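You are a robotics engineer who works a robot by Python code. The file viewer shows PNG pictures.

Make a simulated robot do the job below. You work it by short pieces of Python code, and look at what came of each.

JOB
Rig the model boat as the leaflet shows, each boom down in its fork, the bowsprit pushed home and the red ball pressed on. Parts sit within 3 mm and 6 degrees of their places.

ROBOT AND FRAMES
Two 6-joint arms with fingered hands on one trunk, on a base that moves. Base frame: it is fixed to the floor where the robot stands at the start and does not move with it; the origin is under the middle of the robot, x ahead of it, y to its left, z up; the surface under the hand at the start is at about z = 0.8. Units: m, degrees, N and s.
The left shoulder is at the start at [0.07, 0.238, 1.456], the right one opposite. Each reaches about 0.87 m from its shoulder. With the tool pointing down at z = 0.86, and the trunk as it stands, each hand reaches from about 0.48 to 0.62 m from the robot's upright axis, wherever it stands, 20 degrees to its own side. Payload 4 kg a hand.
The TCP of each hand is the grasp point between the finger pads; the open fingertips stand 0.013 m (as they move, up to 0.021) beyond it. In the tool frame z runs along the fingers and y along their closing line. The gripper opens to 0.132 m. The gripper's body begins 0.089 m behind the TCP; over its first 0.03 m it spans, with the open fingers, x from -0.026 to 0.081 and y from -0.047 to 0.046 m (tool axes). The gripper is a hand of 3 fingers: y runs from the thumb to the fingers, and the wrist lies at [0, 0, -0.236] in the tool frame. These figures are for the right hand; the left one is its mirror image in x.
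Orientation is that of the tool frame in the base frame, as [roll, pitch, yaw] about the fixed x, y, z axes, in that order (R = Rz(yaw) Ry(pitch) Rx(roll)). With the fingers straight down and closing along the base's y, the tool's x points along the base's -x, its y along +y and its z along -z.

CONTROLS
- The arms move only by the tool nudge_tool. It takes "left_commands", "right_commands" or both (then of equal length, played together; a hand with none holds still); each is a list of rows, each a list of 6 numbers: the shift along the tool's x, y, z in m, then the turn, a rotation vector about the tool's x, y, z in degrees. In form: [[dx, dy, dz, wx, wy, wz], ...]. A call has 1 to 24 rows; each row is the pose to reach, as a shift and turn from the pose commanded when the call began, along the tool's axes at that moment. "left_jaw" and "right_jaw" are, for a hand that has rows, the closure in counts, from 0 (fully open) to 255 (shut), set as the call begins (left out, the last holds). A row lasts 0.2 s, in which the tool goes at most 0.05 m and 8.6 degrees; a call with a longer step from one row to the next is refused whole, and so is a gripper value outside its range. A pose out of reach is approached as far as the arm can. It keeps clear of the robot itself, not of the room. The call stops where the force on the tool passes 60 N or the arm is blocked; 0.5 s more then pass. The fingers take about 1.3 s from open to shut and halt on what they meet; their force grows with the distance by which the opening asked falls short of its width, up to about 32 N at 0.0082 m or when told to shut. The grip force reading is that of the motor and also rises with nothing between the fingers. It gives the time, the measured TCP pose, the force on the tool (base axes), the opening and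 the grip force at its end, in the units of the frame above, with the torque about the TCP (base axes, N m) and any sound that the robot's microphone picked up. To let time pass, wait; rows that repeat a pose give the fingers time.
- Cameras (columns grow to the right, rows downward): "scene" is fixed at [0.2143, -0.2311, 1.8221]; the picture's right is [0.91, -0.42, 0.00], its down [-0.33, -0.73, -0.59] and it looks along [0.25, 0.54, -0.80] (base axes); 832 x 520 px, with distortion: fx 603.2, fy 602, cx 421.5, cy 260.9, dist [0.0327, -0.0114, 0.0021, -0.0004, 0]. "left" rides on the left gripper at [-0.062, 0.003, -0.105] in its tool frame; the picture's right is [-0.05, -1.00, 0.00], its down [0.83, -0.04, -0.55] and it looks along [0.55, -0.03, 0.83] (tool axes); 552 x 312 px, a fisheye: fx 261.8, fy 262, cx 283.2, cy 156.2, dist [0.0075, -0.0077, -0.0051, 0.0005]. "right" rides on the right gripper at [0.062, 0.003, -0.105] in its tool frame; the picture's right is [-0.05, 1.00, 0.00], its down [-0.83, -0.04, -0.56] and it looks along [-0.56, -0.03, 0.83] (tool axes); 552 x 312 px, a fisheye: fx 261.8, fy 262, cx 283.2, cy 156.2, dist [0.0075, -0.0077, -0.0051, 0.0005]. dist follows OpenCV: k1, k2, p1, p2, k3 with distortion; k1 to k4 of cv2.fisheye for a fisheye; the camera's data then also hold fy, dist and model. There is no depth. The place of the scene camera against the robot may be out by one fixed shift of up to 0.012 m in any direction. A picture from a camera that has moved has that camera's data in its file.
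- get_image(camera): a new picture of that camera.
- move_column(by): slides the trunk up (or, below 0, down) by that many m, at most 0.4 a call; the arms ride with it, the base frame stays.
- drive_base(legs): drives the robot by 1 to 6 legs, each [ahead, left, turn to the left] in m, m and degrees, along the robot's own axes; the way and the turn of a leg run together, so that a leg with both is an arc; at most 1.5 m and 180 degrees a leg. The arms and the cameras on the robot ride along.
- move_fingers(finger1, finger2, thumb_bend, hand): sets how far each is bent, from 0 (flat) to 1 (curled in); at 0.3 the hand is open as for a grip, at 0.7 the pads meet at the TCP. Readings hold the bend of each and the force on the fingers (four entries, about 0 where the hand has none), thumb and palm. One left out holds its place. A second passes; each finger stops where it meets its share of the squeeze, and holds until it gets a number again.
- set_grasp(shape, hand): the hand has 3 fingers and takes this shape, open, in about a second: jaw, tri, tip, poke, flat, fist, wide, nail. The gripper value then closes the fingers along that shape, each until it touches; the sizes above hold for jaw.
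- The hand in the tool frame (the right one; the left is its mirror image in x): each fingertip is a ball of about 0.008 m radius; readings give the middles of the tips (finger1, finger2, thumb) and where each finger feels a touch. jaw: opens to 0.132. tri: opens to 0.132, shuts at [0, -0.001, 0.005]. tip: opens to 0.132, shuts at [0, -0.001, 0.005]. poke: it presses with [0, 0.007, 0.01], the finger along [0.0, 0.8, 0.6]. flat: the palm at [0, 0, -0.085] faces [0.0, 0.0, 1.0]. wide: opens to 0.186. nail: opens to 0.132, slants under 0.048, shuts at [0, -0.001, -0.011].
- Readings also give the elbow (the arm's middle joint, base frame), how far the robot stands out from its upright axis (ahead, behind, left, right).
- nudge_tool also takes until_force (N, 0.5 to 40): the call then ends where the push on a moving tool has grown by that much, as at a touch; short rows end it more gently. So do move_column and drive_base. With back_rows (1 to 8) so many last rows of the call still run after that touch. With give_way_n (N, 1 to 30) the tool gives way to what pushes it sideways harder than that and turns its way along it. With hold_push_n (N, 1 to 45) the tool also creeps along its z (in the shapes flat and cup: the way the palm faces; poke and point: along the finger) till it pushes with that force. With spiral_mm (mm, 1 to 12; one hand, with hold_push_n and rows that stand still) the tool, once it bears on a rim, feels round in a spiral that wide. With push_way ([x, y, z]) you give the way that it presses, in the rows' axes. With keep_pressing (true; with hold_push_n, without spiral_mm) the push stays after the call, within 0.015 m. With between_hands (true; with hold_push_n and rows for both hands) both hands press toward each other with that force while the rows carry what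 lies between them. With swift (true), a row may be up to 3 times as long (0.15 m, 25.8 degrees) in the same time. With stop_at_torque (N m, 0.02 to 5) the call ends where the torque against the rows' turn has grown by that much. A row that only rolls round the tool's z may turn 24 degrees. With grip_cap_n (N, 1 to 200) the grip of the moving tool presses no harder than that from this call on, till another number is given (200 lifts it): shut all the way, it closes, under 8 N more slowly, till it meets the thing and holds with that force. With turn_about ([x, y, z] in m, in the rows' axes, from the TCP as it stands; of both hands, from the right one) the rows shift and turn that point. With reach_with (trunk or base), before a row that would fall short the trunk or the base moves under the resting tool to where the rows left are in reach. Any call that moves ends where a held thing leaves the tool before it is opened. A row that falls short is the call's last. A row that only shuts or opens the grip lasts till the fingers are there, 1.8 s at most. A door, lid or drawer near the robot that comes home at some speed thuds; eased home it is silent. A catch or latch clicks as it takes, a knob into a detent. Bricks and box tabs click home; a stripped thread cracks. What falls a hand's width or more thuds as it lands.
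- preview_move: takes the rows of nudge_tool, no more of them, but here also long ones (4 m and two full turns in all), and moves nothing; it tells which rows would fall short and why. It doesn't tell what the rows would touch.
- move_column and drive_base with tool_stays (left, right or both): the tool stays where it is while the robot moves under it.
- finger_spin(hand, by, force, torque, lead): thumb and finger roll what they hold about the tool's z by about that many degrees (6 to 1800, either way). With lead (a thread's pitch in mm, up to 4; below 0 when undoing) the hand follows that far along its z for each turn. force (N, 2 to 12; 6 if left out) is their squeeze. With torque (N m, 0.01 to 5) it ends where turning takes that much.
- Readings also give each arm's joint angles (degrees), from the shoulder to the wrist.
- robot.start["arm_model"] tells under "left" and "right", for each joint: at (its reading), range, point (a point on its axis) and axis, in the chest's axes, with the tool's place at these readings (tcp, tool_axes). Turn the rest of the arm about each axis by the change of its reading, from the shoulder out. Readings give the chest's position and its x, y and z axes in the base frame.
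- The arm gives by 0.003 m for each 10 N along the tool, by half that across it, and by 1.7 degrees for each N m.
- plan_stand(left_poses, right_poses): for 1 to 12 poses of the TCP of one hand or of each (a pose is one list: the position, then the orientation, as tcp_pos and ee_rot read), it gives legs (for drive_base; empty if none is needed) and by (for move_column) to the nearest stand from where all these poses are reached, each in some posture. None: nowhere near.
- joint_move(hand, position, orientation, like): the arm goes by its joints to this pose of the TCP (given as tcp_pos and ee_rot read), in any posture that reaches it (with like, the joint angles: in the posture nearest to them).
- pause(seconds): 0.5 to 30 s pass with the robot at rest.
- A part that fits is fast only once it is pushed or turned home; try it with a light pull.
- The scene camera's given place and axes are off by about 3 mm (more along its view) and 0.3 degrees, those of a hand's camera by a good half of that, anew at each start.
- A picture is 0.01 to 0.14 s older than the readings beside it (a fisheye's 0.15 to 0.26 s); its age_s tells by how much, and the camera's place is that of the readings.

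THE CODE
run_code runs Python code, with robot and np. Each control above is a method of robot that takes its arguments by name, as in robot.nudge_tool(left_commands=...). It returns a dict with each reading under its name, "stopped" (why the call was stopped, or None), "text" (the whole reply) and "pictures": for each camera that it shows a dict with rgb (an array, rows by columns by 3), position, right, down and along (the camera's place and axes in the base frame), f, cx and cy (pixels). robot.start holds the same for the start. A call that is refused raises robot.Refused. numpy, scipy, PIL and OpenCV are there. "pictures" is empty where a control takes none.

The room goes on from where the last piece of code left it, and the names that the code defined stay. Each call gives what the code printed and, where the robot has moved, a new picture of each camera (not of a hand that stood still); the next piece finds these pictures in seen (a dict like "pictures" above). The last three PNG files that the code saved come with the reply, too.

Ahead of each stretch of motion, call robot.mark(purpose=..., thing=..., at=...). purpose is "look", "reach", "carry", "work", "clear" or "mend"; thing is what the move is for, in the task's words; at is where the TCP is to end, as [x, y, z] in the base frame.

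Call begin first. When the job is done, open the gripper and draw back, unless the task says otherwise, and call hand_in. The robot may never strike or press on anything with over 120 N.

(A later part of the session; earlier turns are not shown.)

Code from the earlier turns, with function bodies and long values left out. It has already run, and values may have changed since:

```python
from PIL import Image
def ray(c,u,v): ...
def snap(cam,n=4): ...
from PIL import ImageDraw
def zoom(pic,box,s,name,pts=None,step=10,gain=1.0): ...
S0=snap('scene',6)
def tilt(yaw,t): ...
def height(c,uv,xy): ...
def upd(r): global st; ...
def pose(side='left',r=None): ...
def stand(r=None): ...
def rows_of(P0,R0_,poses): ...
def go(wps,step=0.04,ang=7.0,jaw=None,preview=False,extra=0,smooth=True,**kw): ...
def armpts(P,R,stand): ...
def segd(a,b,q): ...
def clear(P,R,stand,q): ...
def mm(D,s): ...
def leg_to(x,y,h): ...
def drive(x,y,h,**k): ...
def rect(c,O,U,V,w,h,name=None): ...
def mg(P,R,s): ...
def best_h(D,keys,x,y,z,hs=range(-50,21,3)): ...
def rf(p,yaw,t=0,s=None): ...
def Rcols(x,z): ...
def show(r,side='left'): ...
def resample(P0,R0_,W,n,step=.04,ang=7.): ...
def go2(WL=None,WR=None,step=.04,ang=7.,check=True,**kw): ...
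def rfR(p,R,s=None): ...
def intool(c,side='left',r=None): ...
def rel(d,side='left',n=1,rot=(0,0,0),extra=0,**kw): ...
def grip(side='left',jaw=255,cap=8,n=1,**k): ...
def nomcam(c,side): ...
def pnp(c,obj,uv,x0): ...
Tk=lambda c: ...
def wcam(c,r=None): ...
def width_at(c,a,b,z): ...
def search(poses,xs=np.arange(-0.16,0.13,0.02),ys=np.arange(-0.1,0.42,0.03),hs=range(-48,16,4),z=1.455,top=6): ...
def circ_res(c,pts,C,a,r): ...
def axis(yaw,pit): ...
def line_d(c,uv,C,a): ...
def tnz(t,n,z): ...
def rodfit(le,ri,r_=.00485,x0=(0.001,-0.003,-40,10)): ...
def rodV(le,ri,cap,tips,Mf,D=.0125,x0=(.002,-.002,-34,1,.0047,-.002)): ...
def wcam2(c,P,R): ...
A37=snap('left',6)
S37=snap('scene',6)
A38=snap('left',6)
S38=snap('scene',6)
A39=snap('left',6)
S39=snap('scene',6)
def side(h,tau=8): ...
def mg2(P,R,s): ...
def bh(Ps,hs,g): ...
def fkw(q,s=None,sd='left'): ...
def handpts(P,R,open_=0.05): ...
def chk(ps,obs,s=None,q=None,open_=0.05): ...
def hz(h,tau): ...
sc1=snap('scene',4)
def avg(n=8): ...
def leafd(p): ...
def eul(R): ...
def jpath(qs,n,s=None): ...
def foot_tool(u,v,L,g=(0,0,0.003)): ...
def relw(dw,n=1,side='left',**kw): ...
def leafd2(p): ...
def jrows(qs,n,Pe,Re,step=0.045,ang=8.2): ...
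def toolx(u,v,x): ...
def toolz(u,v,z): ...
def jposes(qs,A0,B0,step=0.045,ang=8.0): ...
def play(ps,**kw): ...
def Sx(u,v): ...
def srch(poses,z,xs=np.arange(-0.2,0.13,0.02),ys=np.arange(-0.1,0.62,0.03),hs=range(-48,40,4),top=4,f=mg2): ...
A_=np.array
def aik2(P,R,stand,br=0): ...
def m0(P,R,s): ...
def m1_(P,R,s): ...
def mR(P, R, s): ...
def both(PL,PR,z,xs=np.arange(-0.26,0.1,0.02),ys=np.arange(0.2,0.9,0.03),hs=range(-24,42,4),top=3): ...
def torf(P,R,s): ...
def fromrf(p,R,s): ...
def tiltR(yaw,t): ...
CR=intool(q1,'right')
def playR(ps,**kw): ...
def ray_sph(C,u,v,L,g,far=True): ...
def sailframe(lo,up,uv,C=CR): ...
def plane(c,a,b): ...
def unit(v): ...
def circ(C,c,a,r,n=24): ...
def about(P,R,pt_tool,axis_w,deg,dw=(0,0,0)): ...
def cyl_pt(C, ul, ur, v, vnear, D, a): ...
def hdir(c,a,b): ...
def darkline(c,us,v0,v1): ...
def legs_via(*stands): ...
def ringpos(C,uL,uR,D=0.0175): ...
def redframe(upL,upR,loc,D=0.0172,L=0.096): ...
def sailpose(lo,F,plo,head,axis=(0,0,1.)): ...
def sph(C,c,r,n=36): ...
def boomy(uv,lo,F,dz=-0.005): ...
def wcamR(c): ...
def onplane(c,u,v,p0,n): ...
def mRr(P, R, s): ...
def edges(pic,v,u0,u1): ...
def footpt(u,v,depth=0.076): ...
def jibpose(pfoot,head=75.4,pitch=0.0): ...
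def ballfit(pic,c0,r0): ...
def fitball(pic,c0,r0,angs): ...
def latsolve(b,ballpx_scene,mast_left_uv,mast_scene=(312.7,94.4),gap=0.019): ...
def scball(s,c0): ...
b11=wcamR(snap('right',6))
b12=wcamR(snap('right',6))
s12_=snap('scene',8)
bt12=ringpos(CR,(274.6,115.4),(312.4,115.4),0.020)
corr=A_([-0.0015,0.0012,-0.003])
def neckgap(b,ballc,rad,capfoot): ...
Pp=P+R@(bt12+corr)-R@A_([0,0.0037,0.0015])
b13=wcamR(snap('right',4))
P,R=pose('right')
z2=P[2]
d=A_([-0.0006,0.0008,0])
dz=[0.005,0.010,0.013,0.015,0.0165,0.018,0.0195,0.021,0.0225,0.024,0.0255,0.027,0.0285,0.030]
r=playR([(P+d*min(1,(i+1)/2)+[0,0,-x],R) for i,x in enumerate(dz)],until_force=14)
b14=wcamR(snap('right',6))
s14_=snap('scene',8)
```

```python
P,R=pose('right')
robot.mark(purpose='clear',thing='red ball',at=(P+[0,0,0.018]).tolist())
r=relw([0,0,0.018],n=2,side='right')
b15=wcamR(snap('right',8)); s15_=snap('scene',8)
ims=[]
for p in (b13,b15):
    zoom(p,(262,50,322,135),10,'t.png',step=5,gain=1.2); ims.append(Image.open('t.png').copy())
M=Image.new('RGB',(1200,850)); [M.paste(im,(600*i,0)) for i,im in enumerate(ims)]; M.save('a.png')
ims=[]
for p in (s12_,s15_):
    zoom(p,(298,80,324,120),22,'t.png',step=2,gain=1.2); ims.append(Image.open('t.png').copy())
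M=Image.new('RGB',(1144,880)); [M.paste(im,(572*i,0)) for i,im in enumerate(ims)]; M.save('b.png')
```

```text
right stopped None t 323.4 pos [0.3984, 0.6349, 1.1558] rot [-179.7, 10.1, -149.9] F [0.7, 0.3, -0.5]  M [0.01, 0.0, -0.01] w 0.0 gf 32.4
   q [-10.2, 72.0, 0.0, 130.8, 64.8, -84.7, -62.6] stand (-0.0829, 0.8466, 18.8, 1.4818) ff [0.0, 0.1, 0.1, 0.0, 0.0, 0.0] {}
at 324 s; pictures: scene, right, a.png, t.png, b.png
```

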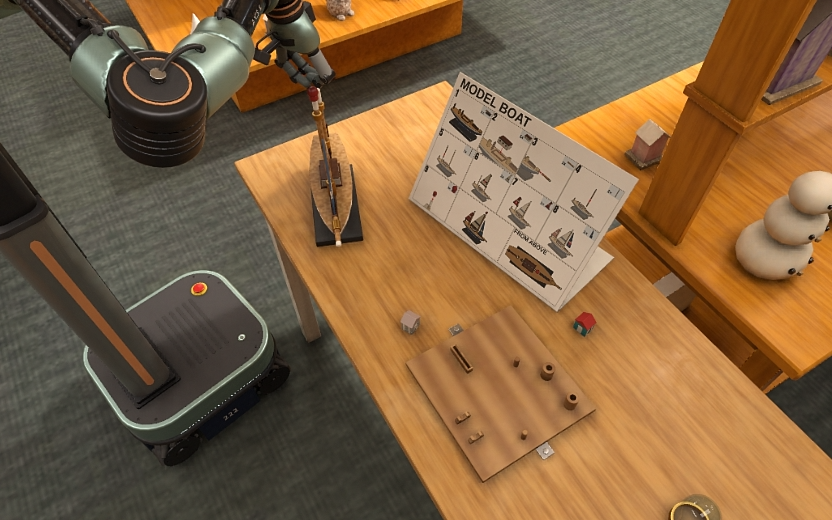

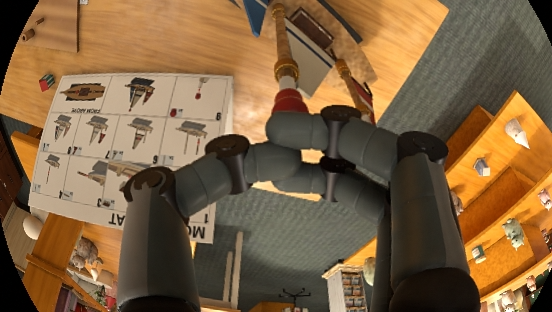

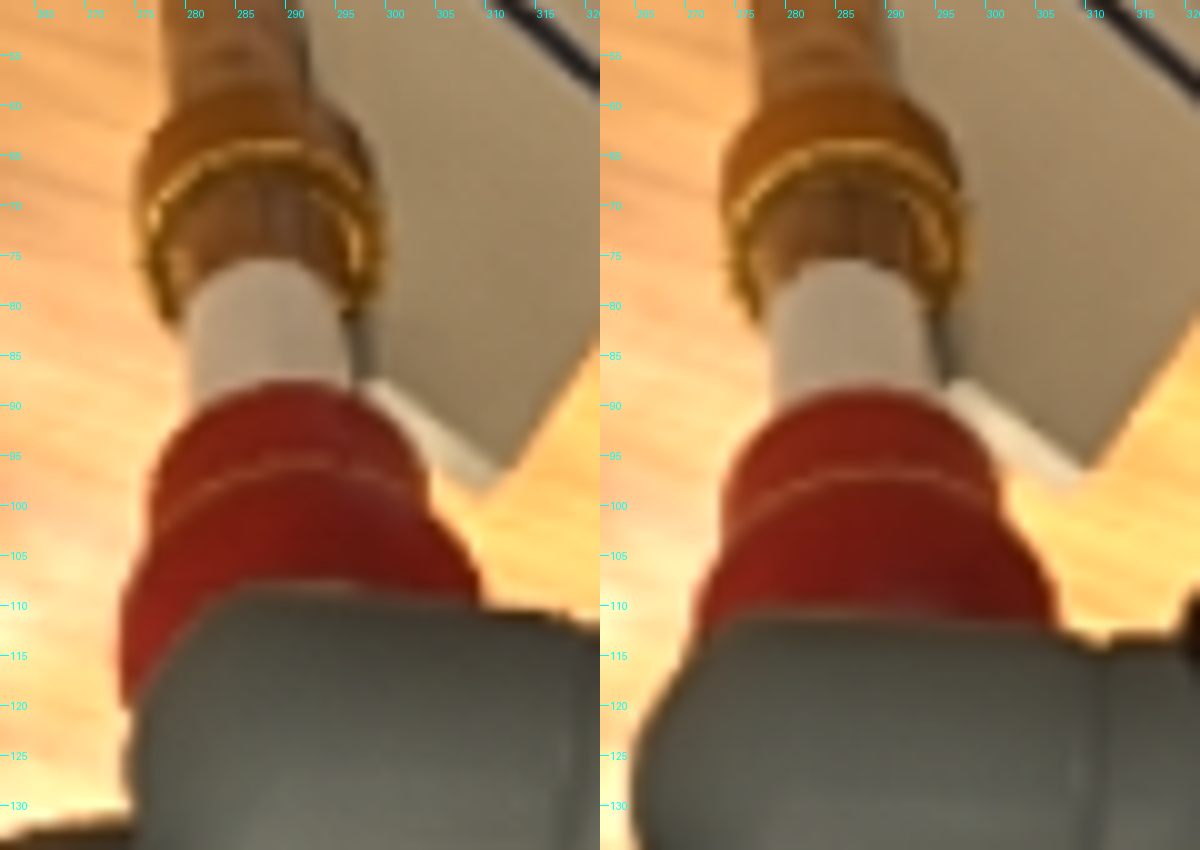

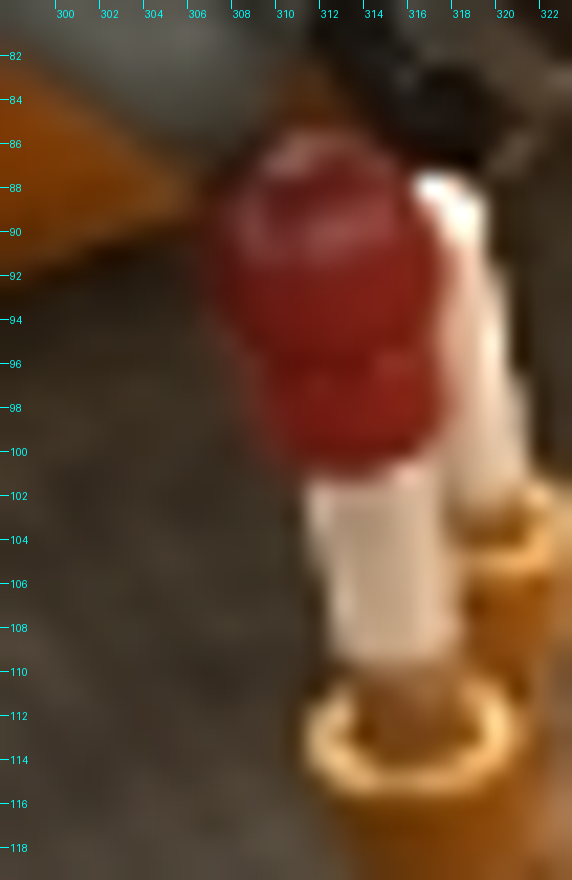

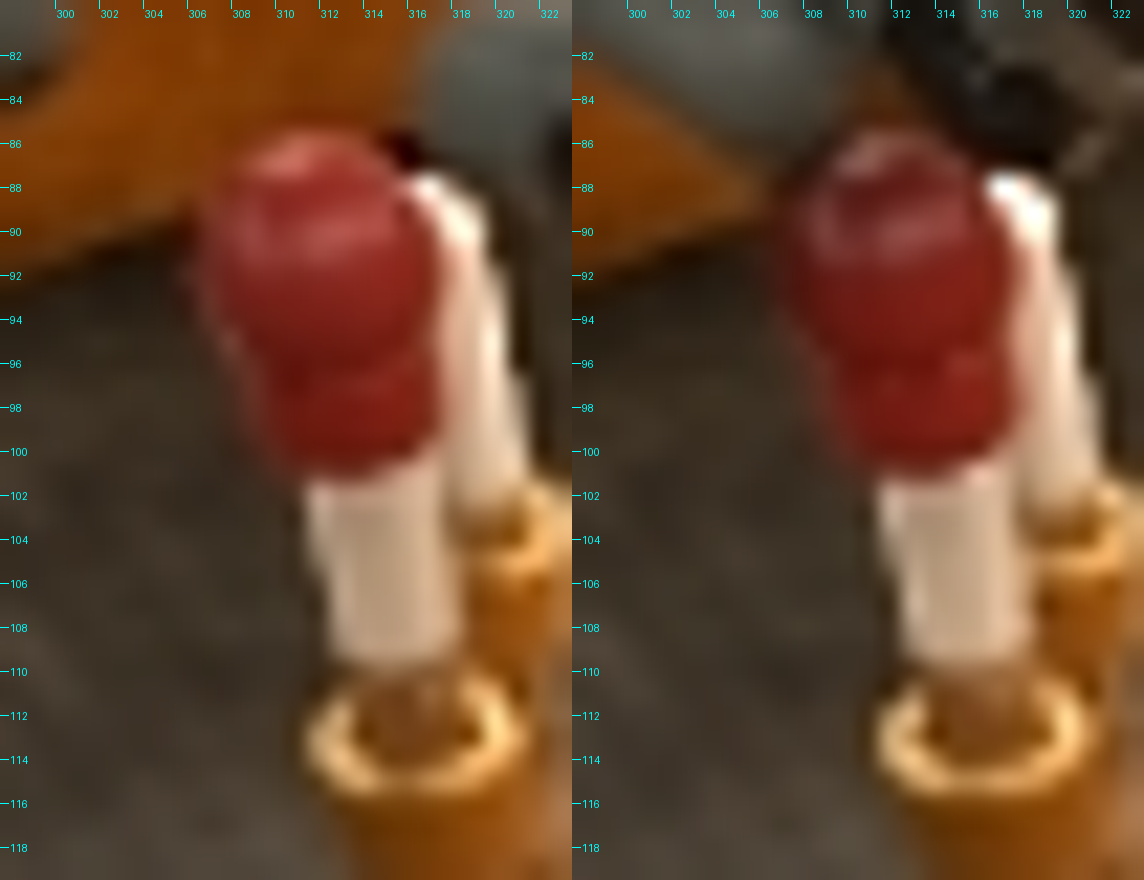

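```python
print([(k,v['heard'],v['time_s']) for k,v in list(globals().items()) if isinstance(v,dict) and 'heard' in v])
P,R=pose('right')
Pq=A_([0.3996,0.6365,1.1215])
robot.mark(purpose='reach',thing='red ball',at=Pq.tolist())
ps=[(P+(Pq-P)*f,R) for f in (0.0,0.05,0.15,0.45,0.8,1.0)]
r=grip('right',192,200)
r=playR(ps[3:],until_force=3)
b16=wcamR(snap('right',6)); zoom(b16,(230,70,340,200),7,'a.png',step=5,gain=1.2)
```

```text
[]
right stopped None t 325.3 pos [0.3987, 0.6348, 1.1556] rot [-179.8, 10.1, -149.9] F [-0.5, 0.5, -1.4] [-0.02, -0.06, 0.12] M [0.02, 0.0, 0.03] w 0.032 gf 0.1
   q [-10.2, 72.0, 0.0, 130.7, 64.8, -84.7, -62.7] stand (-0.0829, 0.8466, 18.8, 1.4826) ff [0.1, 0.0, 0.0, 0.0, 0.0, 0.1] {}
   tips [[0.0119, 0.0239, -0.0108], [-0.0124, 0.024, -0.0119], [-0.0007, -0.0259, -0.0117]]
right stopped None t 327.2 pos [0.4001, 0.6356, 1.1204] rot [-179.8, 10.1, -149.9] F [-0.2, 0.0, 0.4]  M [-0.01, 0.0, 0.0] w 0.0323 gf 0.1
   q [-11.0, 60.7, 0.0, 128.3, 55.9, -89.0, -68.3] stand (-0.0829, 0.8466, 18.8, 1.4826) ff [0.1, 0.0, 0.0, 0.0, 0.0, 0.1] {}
at 327 s; pictures: scene, right, a.png
```

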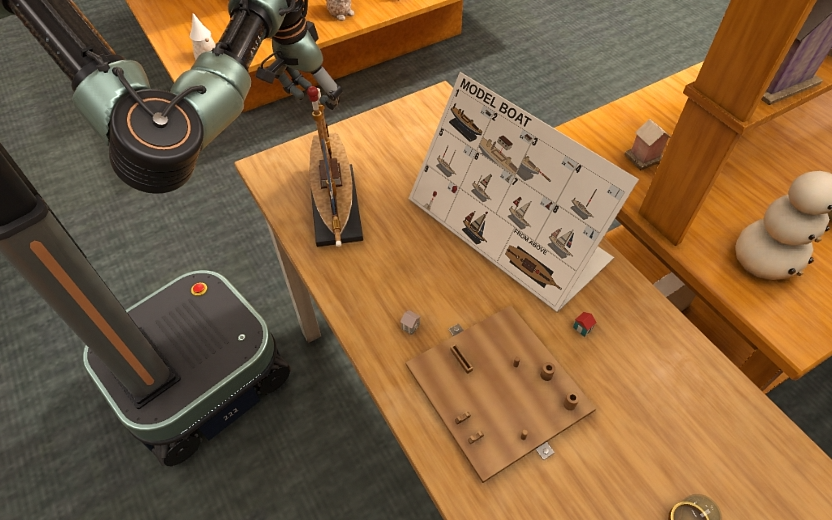

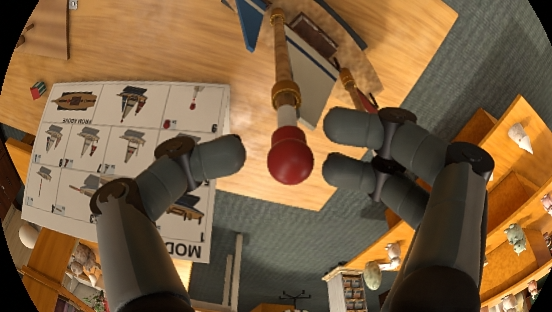

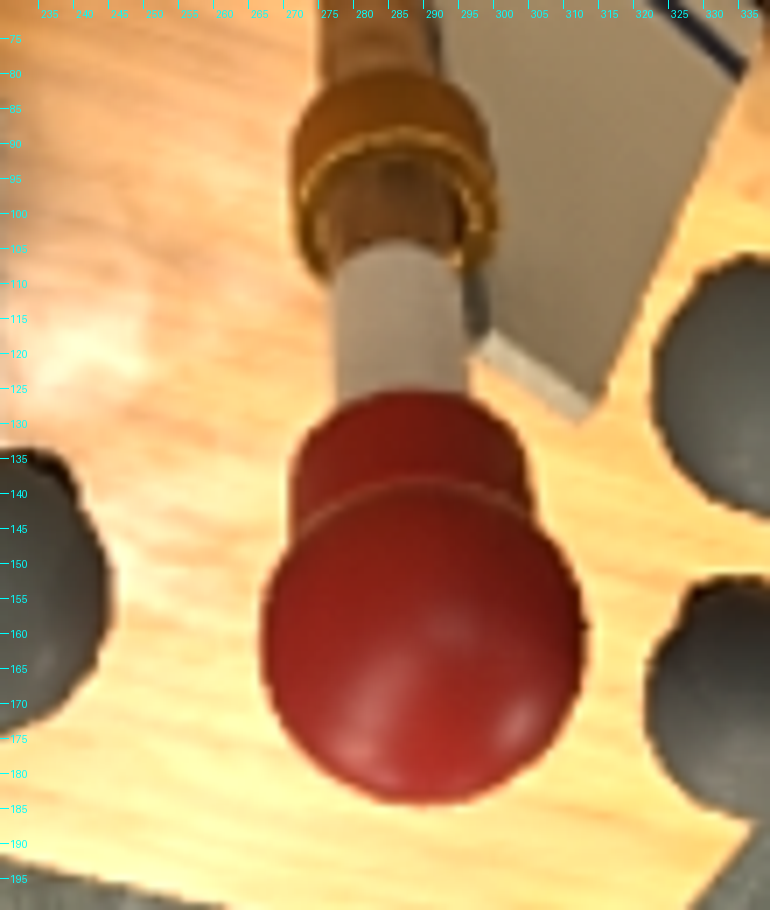

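```python
robot.mark(purpose='work',thing='red ball',at=(Pq+[0,0,0.002]).tolist())
r=grip('right',255,7)
b17=wcamR(snap('right',6)); z3=pose('right')[0][2]
r=relw([0,0,0.004],n=5,side='right',until_force=2.0); print('rose',pose('right')[0][2]-z3,r.get('right_touch'))
b18=wcamR(snap('right',6)); s18_=snap('scene',8)
ims=[]
for p in (b17,b18):
    zoom(p,(255,70,320,195),8,'t.png',step=5,gain=1.2); ims.append(Image.open('t.png').copy())
M=Image.new('RGB',(1040,1000)); [M.paste(im,(520*i,0)) for i,im in enumerate(ims)]; M.save('a.png')
zoom(s18_,(298,80,324,120),22,'b.png',step=2,gain=1.2)
```

```text
right stopped None t 328.7 pos [0.4001, 0.6357, 1.1206] rot [-179.8, 10.1, -149.8] F [0.8, 0.3, 0.6] [0.04, -0.07, -0.05] M [0.05, 0.02, 0.03] w 0.0085 gf 3.9
   q [-11.0, 60.7, 0.0, 128.3, 55.9, -89.1, -68.3] stand (-0.0829, 0.8466, 18.8, 1.4826) ff [0.6, 0.3, 0.0, 0.0, 0.7, 0.0] {'right_touch': [[0.0057, 0.0027, -0.0105], [-0.0067, 0.0079, -0.0128], [-0.0013, -0.0095, -0.0131]]}
   tips [[0.0123, 0.0071, -0.0101], [-0.0122, 0.013, -0.0114], [0.0003, -0.0185, -0.0112]]
right stopped None t 330.2 pos [0.4, 0.6359, 1.125] rot [-179.8, 10.1, -149.9] F [-0.6, 0.0, 0.2]  M [0.01, 0.0, 0.04] w 0.0069 gf 4.9
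   q [-10.7, 61.7, 0.0, 128.5, 56.8, -88.9, -67.8] stand (-0.0829, 0.8466, 18.8, 1.4826) ff [1.2, 3.8, 0.0, 0.0, 4.6, 0.0] {'right_touch': [[0.0061, 0.0048, -0.0114], [-0.0077, 0.0073, -0.0136], [-0.001, -0.0081, -0.014]]}
rose 0.0043999999999999595 [[0.0061, 0.0048, -0.0114], [-0.0077, 0.0073, -0.0136], [-0.001, -0.0081, -0.014]]
at 330 s; pictures: scene, right, t.png, a.png, b.png
```

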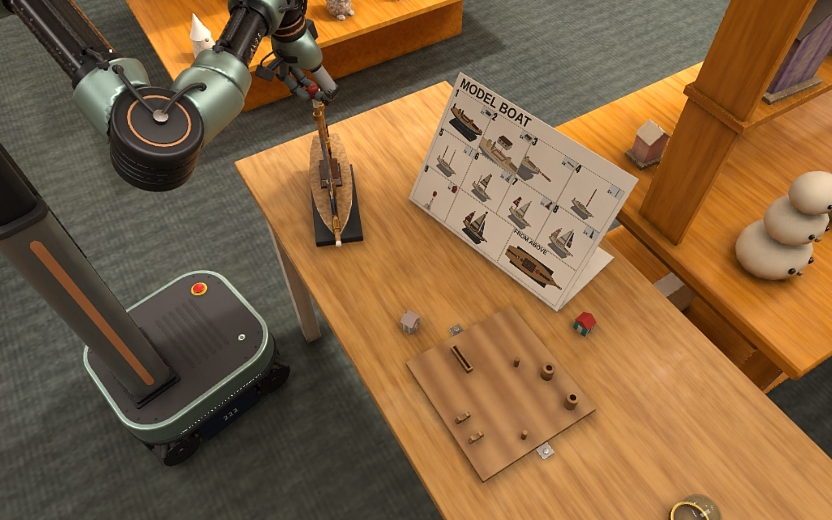

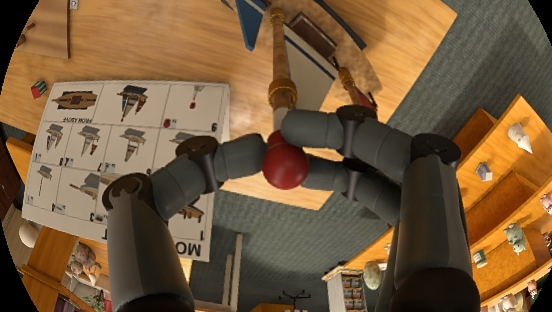

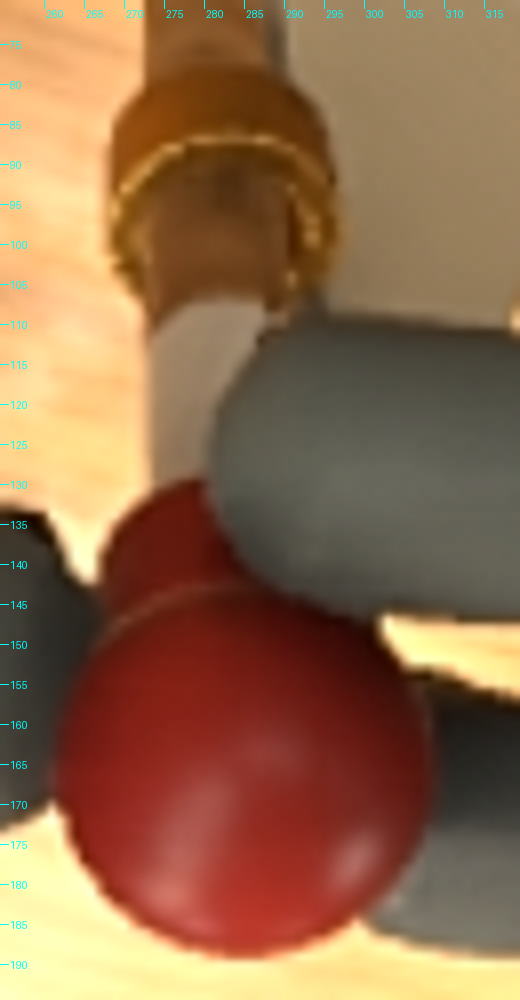

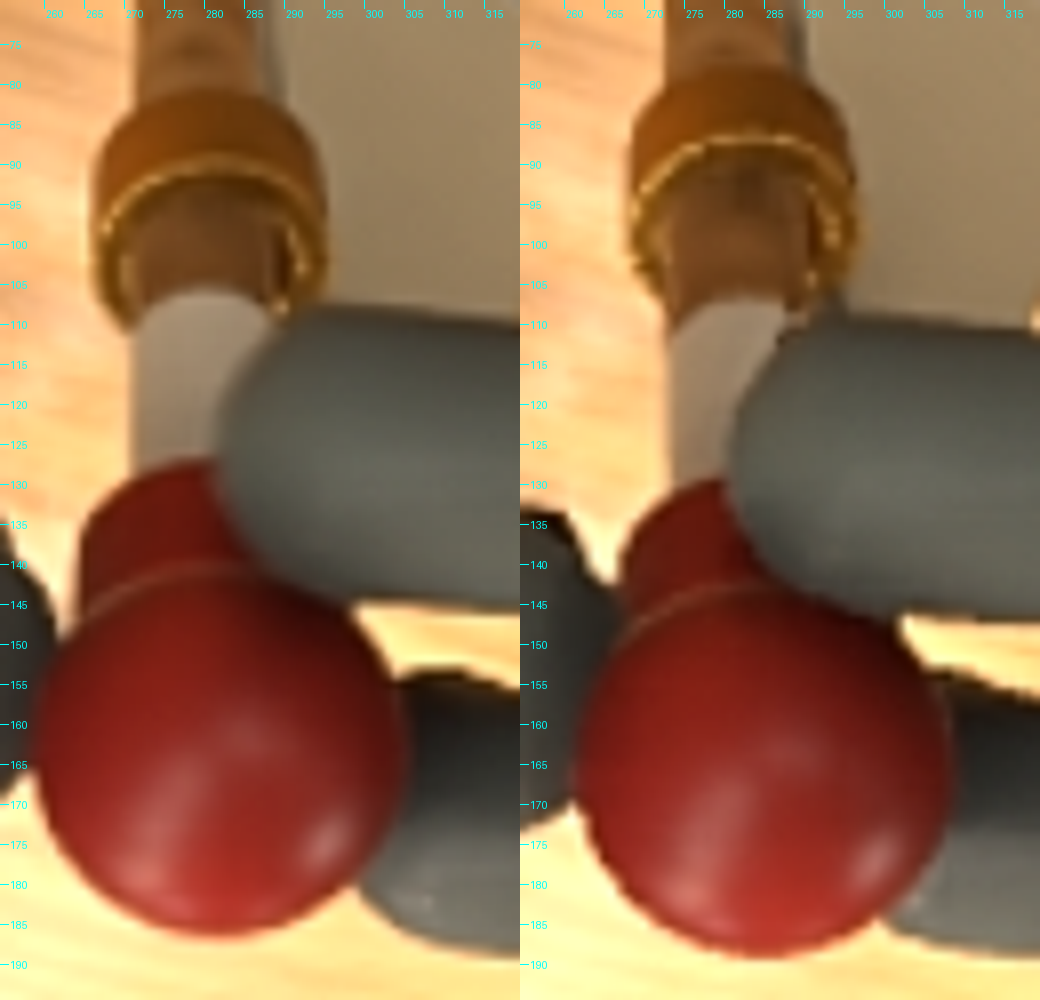

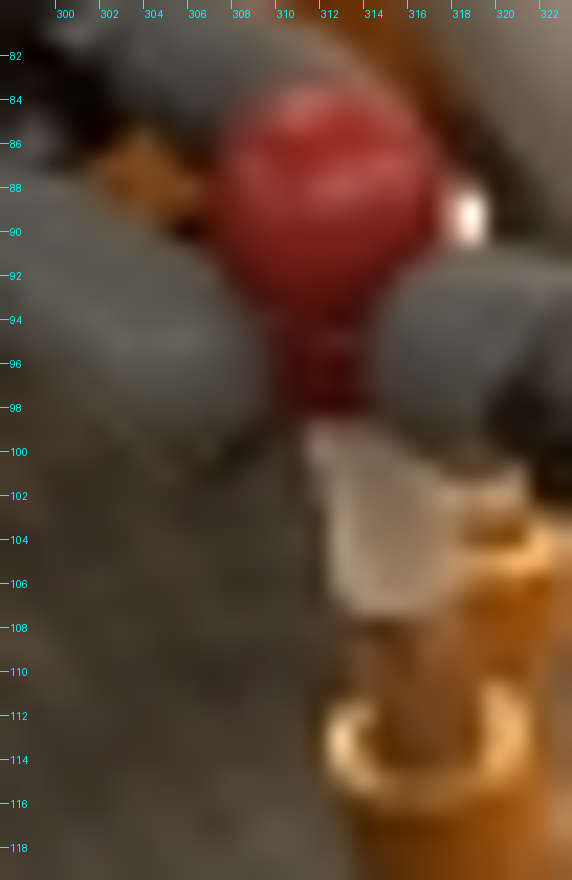

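```python
robot.mark(purpose='carry',thing='red ball',at=[0.40,0.6357,1.119])
r=relw([0,0,-0.0065],n=6,side='right',until_force=2.0)
s19_=snap('scene',8)
P,R=pose('right')
robot.mark(purpose='clear',thing='red ball',at=[0.33,0.60,1.19])
r=grip('right',170,200)
s20_=snap('scene',8); b20=wcamR(snap('right',6))
ims=[]
for p in (s15_,s19_,s20_):
    zoom(p,(302,80,324,120),20,'t.png',step=2,gain=1.2); ims.append(Image.open('t.png').copy())
M=Image.new('RGB',(1320,800)); [M.paste(im,(440*i,0)) for i,im in enumerate(ims)]; M.save('b.png')
```

```text
right stopped stopped in row 6 (right hand): the force on the tool changed by as much as was asked; the commanded pose now lies on the row's line, as far along as the tool got t 332.4 pos [0.3996, 0.6342, 1.1196] rot [-179.8, 10.1, -149.9] F [0.4, -0.6, 0.0]  M [0.01, 0.0, 0.01] w 0.0064 gf 4.9
   q [-11.3, 60.7, 0.0, 128.0, 55.8, -88.7, -68.6] stand (-0.0829, 0.8466, 18.8, 1.4826) ff [1.1, 4.2, 0.0, 0.1, 4.5, 0.1] {'right_touch': [[0.0062, 0.0034, -0.0116], [-0.0085, 0.0056, -0.0135], [-0.0014, -0.0086, -0.0131]]}
right stopped None t 333.6 pos [0.3996, 0.6343, 1.1195] rot [-179.8, 10.1, -149.9] F [-0.1, -0.3, 0.0] [0.02, -0.13, 0.34] M [0.01, 0.0, 0.01] w 0.0468 gf 0.1
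   q [-11.3, 60.7, 0.0, 128.0, 55.8, -88.7, -68.6] stand (-0.0829, 0.8466, 18.8, 1.4826) ff [0.1, 0.1, 0.1, 0.0, 0.1, 0.0] {}
   tips [[0.0122, 0.0287, -0.011], [-0.0117, 0.0295, -0.0106], [-0.0001, -0.0306, -0.0119]]
at 334 s; pictures: scene, right, t.png, b.png
```

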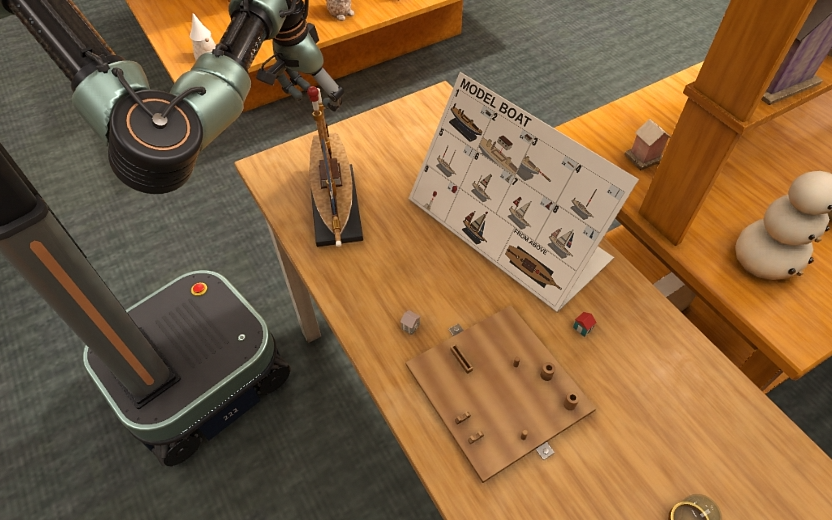

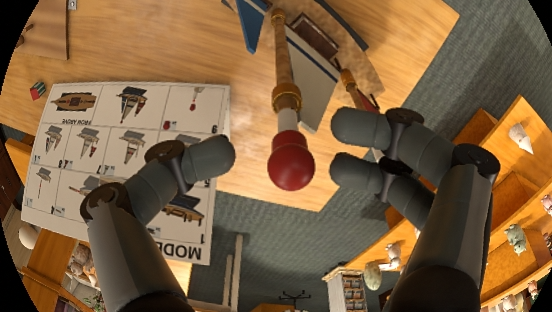

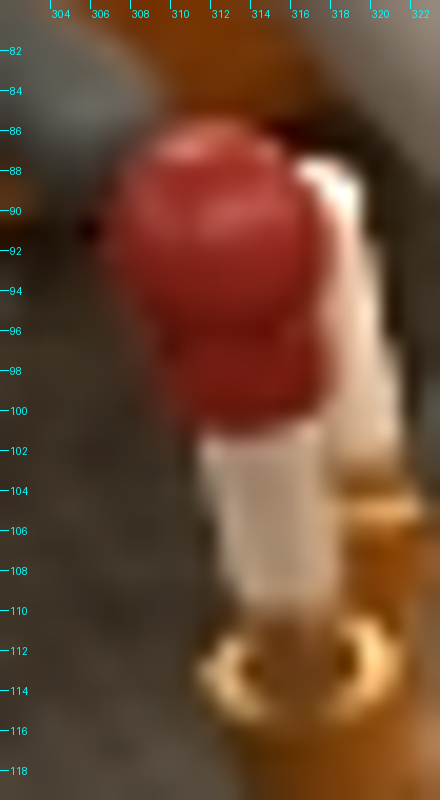

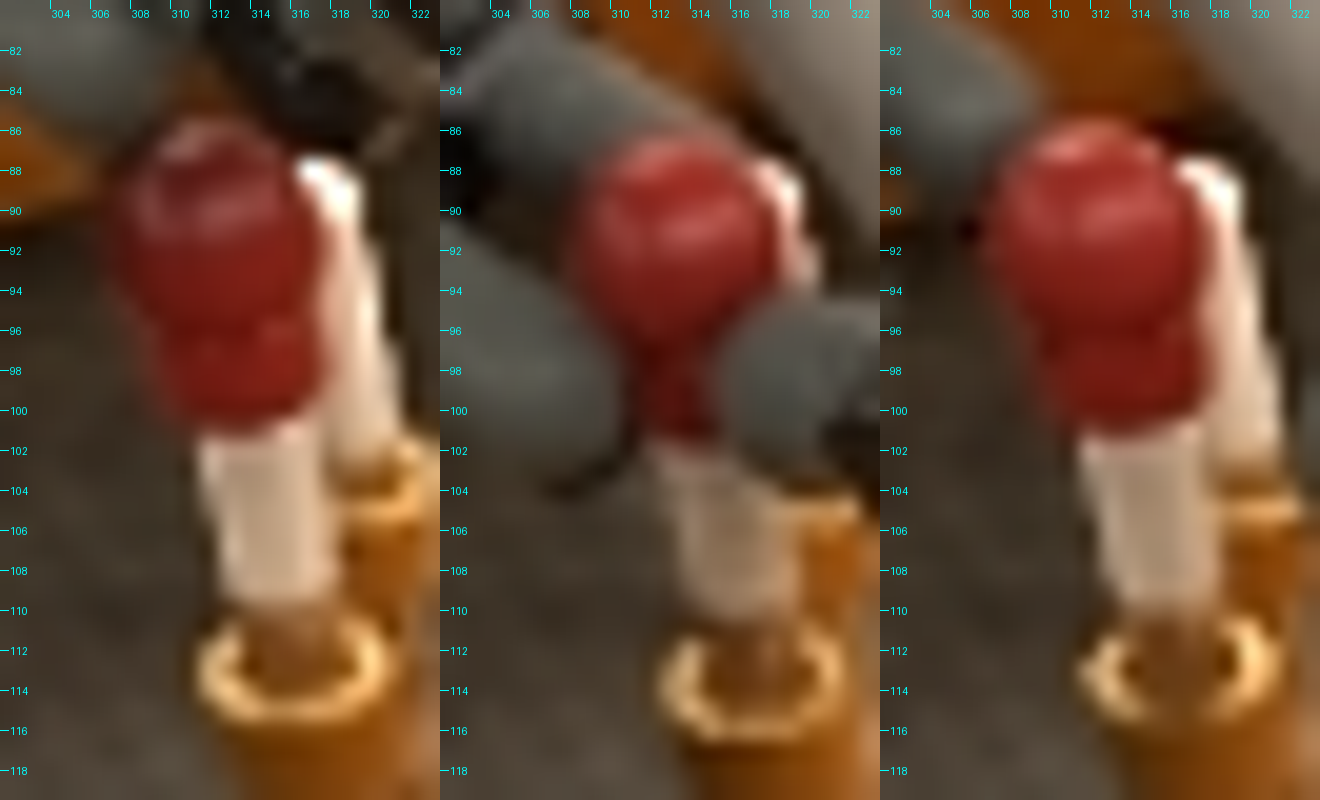

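```python
P,R=pose('right'); S=stand()
hb=A_([np.cos(np.radians(S[2])),np.sin(np.radians(S[2])),0])
robot.mark(purpose='clear',thing='red ball',at=(P+[0,0,0.05]-hb*0.15).tolist())
r=playR([(P+[0,0,0.018],R),(P+[0,0,0.036],R),(P+[0,0,0.05],R)],right_jaw=0)
if r is not None and r['stopped'] is None:
    r=upd(robot.drive_base(legs=[[-0.15,0,0]])); show(r,'right')
f1=wcamR(snap('right',8)); sf=snap('scene',8)
zoom(f1,(190,0,450,220),5,'a.png',step=20,gain=1.1); zoom(sf,(290,72,370,250),5.5,'b.png',step=10,gain=1.1)
```

```text
right stopped None t 334.8 pos [0.3985, 0.6369, 1.1699] rot [-179.7, 10.0, -149.9] F [0.4, -0.1, -0.2]  M [-0.01, 0.03, -0.01] w 0.1309 gf 0.1
   q [-8.5, 73.9, 0.0, 131.6, 67.2, -85.3, -61.4] stand (-0.0829, 0.8466, 18.8, 1.4826) ff [0.1, 0.0, 0.0, 0.0, 0.1, 0.1] {}
right stopped None t 336.8 pos [0.256, 0.5867, 1.1706] rot [-179.6, 10.3, -150.0] F [0.4, -0.1, -0.3]  M [0.0, 0.01, -0.01] w 0.1316 gf 0.0
   q [-8.4, 73.7, 0.0, 131.5, 67.0, -85.5, -61.6] stand (-0.224, 0.8017, 18.8, 1.4825) ff [0.1, 0.0, 0.1, 0.0, 0.0, 0.1] {}
at 337 s; pictures: scene, right, left, a.png, b.png
```

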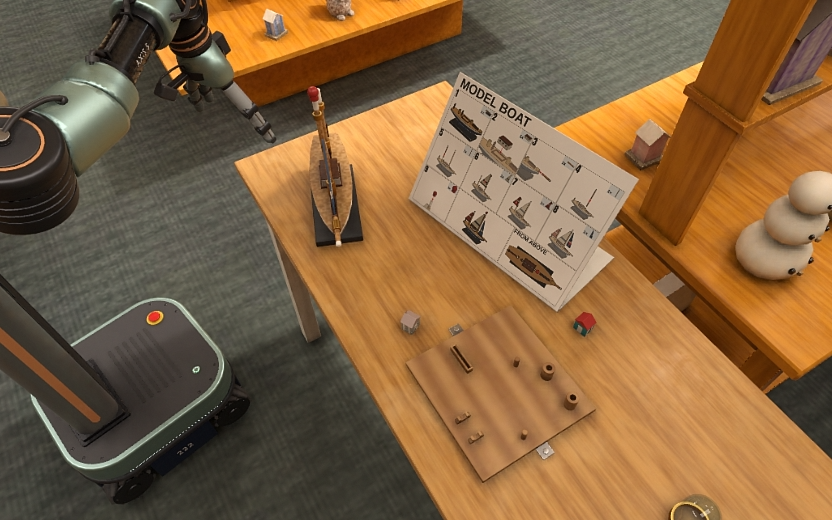

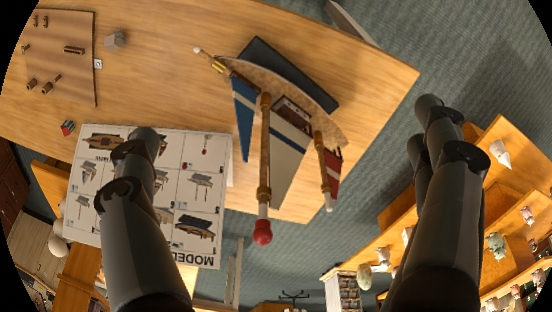

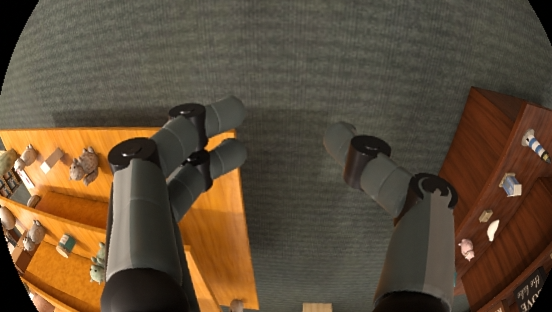

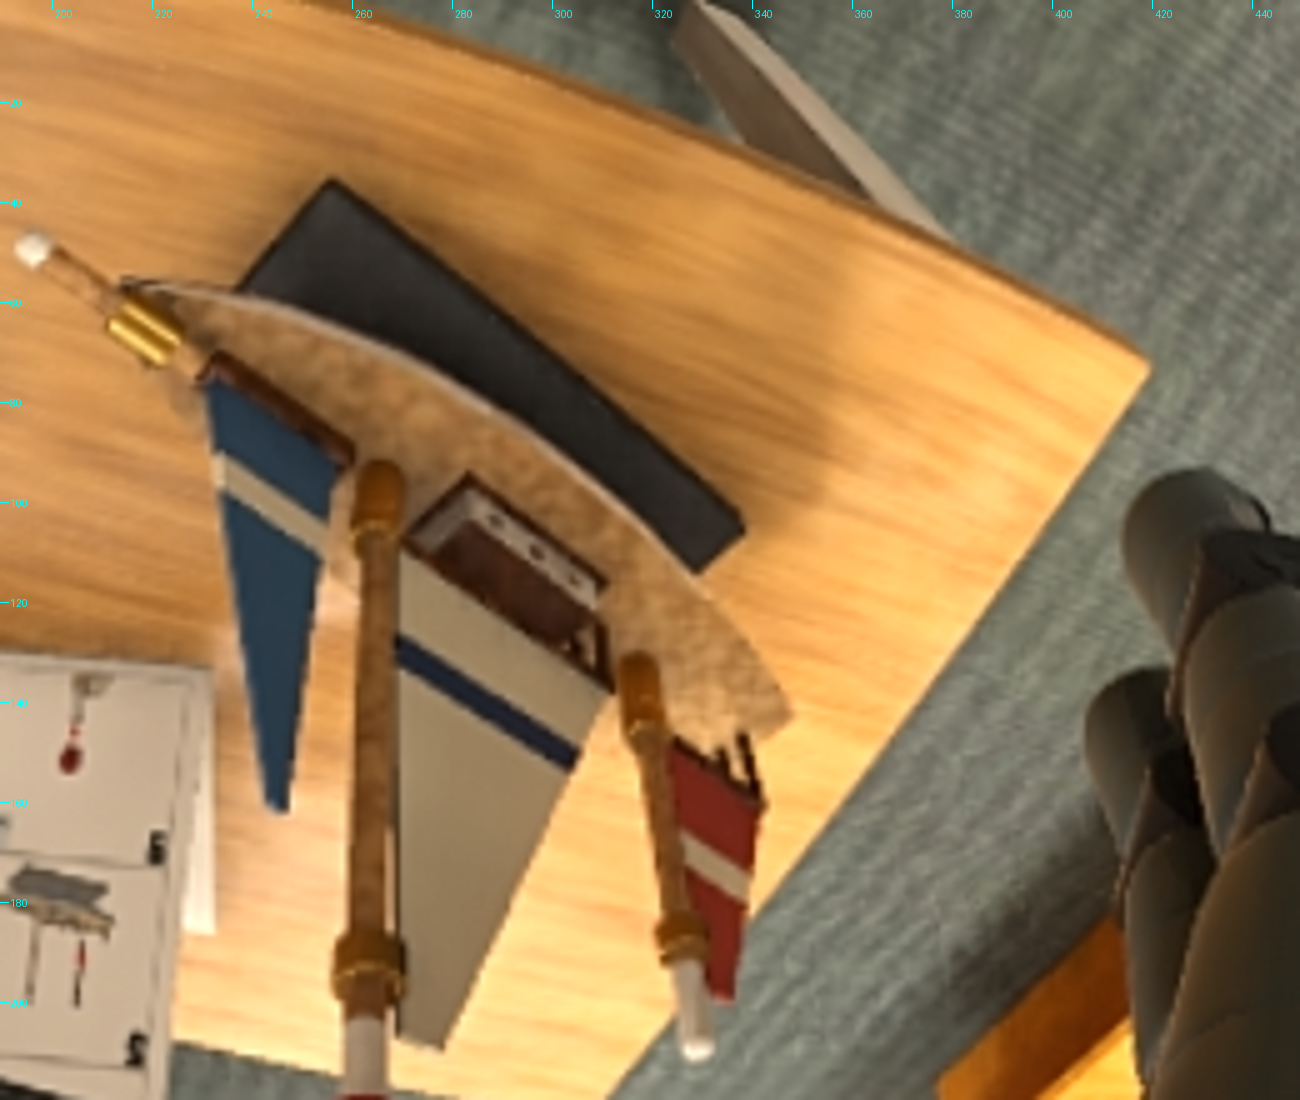

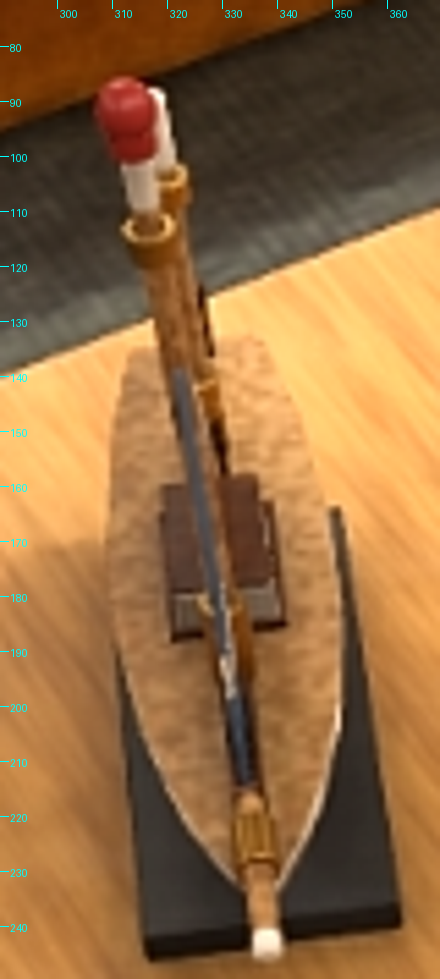

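```python
import linecache
ks=sorted([k for k in linecache.cache if k.startswith('code')],key=lambda k:int(k[4:]))
print(len(ks),ks[:3],ks[-3:])
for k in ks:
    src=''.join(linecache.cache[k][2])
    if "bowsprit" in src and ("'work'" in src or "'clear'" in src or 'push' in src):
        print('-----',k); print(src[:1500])
M=Image.new('RGB',(832,1040)); M.paste(Image.fromarray(S0['rgb']),(0,0)); M.paste(Image.fromarray(sf['rgb']),(0,520)); M.save('a.png')
zoom(f1,(290,115,355,175),14,'b.png',step=10,gain=1.3)
```

```text
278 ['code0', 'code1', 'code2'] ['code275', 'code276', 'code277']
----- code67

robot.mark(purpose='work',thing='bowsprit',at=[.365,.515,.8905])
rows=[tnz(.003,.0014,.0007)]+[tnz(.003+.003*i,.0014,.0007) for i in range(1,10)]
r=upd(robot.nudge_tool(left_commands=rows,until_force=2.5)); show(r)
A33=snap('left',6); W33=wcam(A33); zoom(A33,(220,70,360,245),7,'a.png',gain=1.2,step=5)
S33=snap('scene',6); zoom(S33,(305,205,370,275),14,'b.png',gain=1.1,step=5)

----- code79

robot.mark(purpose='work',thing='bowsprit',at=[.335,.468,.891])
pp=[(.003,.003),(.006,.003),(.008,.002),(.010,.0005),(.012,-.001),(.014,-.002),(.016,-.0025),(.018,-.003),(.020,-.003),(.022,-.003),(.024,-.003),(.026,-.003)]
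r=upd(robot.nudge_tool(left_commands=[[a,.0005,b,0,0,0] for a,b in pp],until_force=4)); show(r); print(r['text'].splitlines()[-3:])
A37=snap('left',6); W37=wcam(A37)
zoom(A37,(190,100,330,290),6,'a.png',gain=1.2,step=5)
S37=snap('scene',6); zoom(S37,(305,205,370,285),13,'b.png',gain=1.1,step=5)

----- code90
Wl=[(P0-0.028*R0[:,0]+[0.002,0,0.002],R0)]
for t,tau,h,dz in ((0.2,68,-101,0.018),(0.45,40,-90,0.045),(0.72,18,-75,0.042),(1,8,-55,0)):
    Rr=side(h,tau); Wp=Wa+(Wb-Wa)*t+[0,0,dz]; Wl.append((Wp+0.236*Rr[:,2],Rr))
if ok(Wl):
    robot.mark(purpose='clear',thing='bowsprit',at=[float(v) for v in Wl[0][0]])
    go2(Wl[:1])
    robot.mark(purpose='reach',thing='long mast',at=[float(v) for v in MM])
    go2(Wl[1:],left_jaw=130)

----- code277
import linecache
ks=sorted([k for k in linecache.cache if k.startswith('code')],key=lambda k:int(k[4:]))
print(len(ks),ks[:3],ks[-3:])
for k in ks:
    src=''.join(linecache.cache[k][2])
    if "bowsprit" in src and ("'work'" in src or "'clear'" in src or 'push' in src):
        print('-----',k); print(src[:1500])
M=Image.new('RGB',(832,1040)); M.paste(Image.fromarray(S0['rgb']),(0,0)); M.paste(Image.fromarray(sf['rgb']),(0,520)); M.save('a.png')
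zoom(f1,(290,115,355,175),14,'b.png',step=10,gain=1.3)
at 337 s; pictures: a.png, b.png
```

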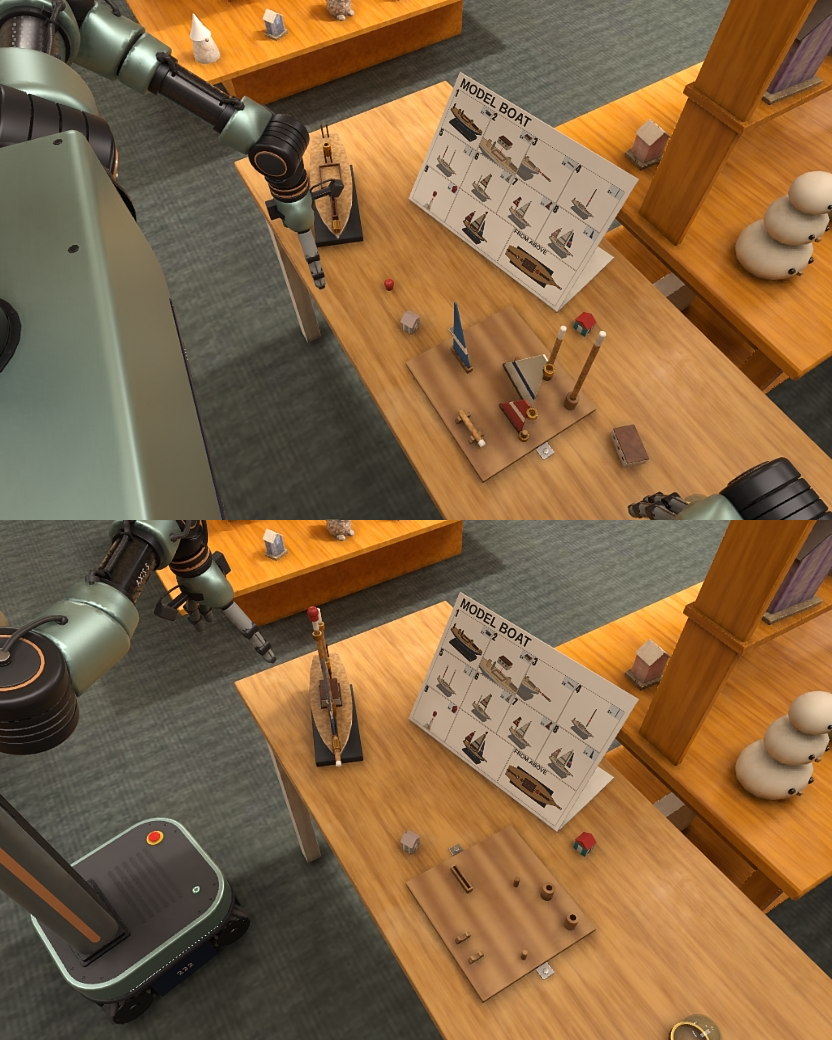

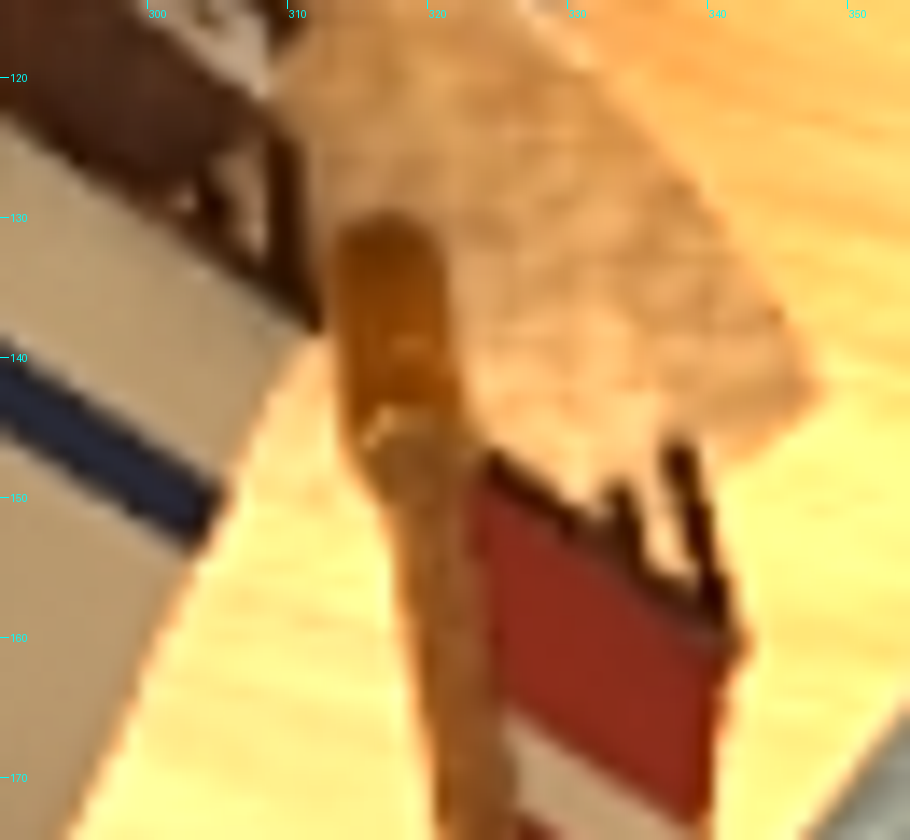

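```python
ims=[]
for nm,p in (('S37',S37),('S38',S38),('S39',S39),('sc1',sc1),('now',sf)):
    zoom(p,(326,208,350,252),11,'t.png',step=5,gain=1.1); im=Image.open('t.png').copy(); ImageDraw.Draw(im).text((200,470),nm,fill=(0,255,0)); ims.append(im)
M=Image.new('RGB',(264*5,484)); [M.paste(im,(264*i,0)) for i,im in enumerate(ims)]; M.save('a.png')
ims=[]
for nm,p in (('A37',A37),('A38',A38),('A39',A39)):
    zoom(p,(220,150,280,275),7,'t.png',step=10,gain=1.2); im=Image.open('t.png').copy(); ImageDraw.Draw(im).text((380,860),nm,fill=(0,255,0)); ims.append(im)
M=Image.new('RGB',(420*3,875)); [M.paste(im,(420*i,0)) for i,im in enumerate(ims)]; M.save('b.png')
zoom(f1,(186,38,242,84),20,'c.png',step=5,gain=1.0)
```

```text
at 337 s; pictures: t.png, b.png, c.png
```

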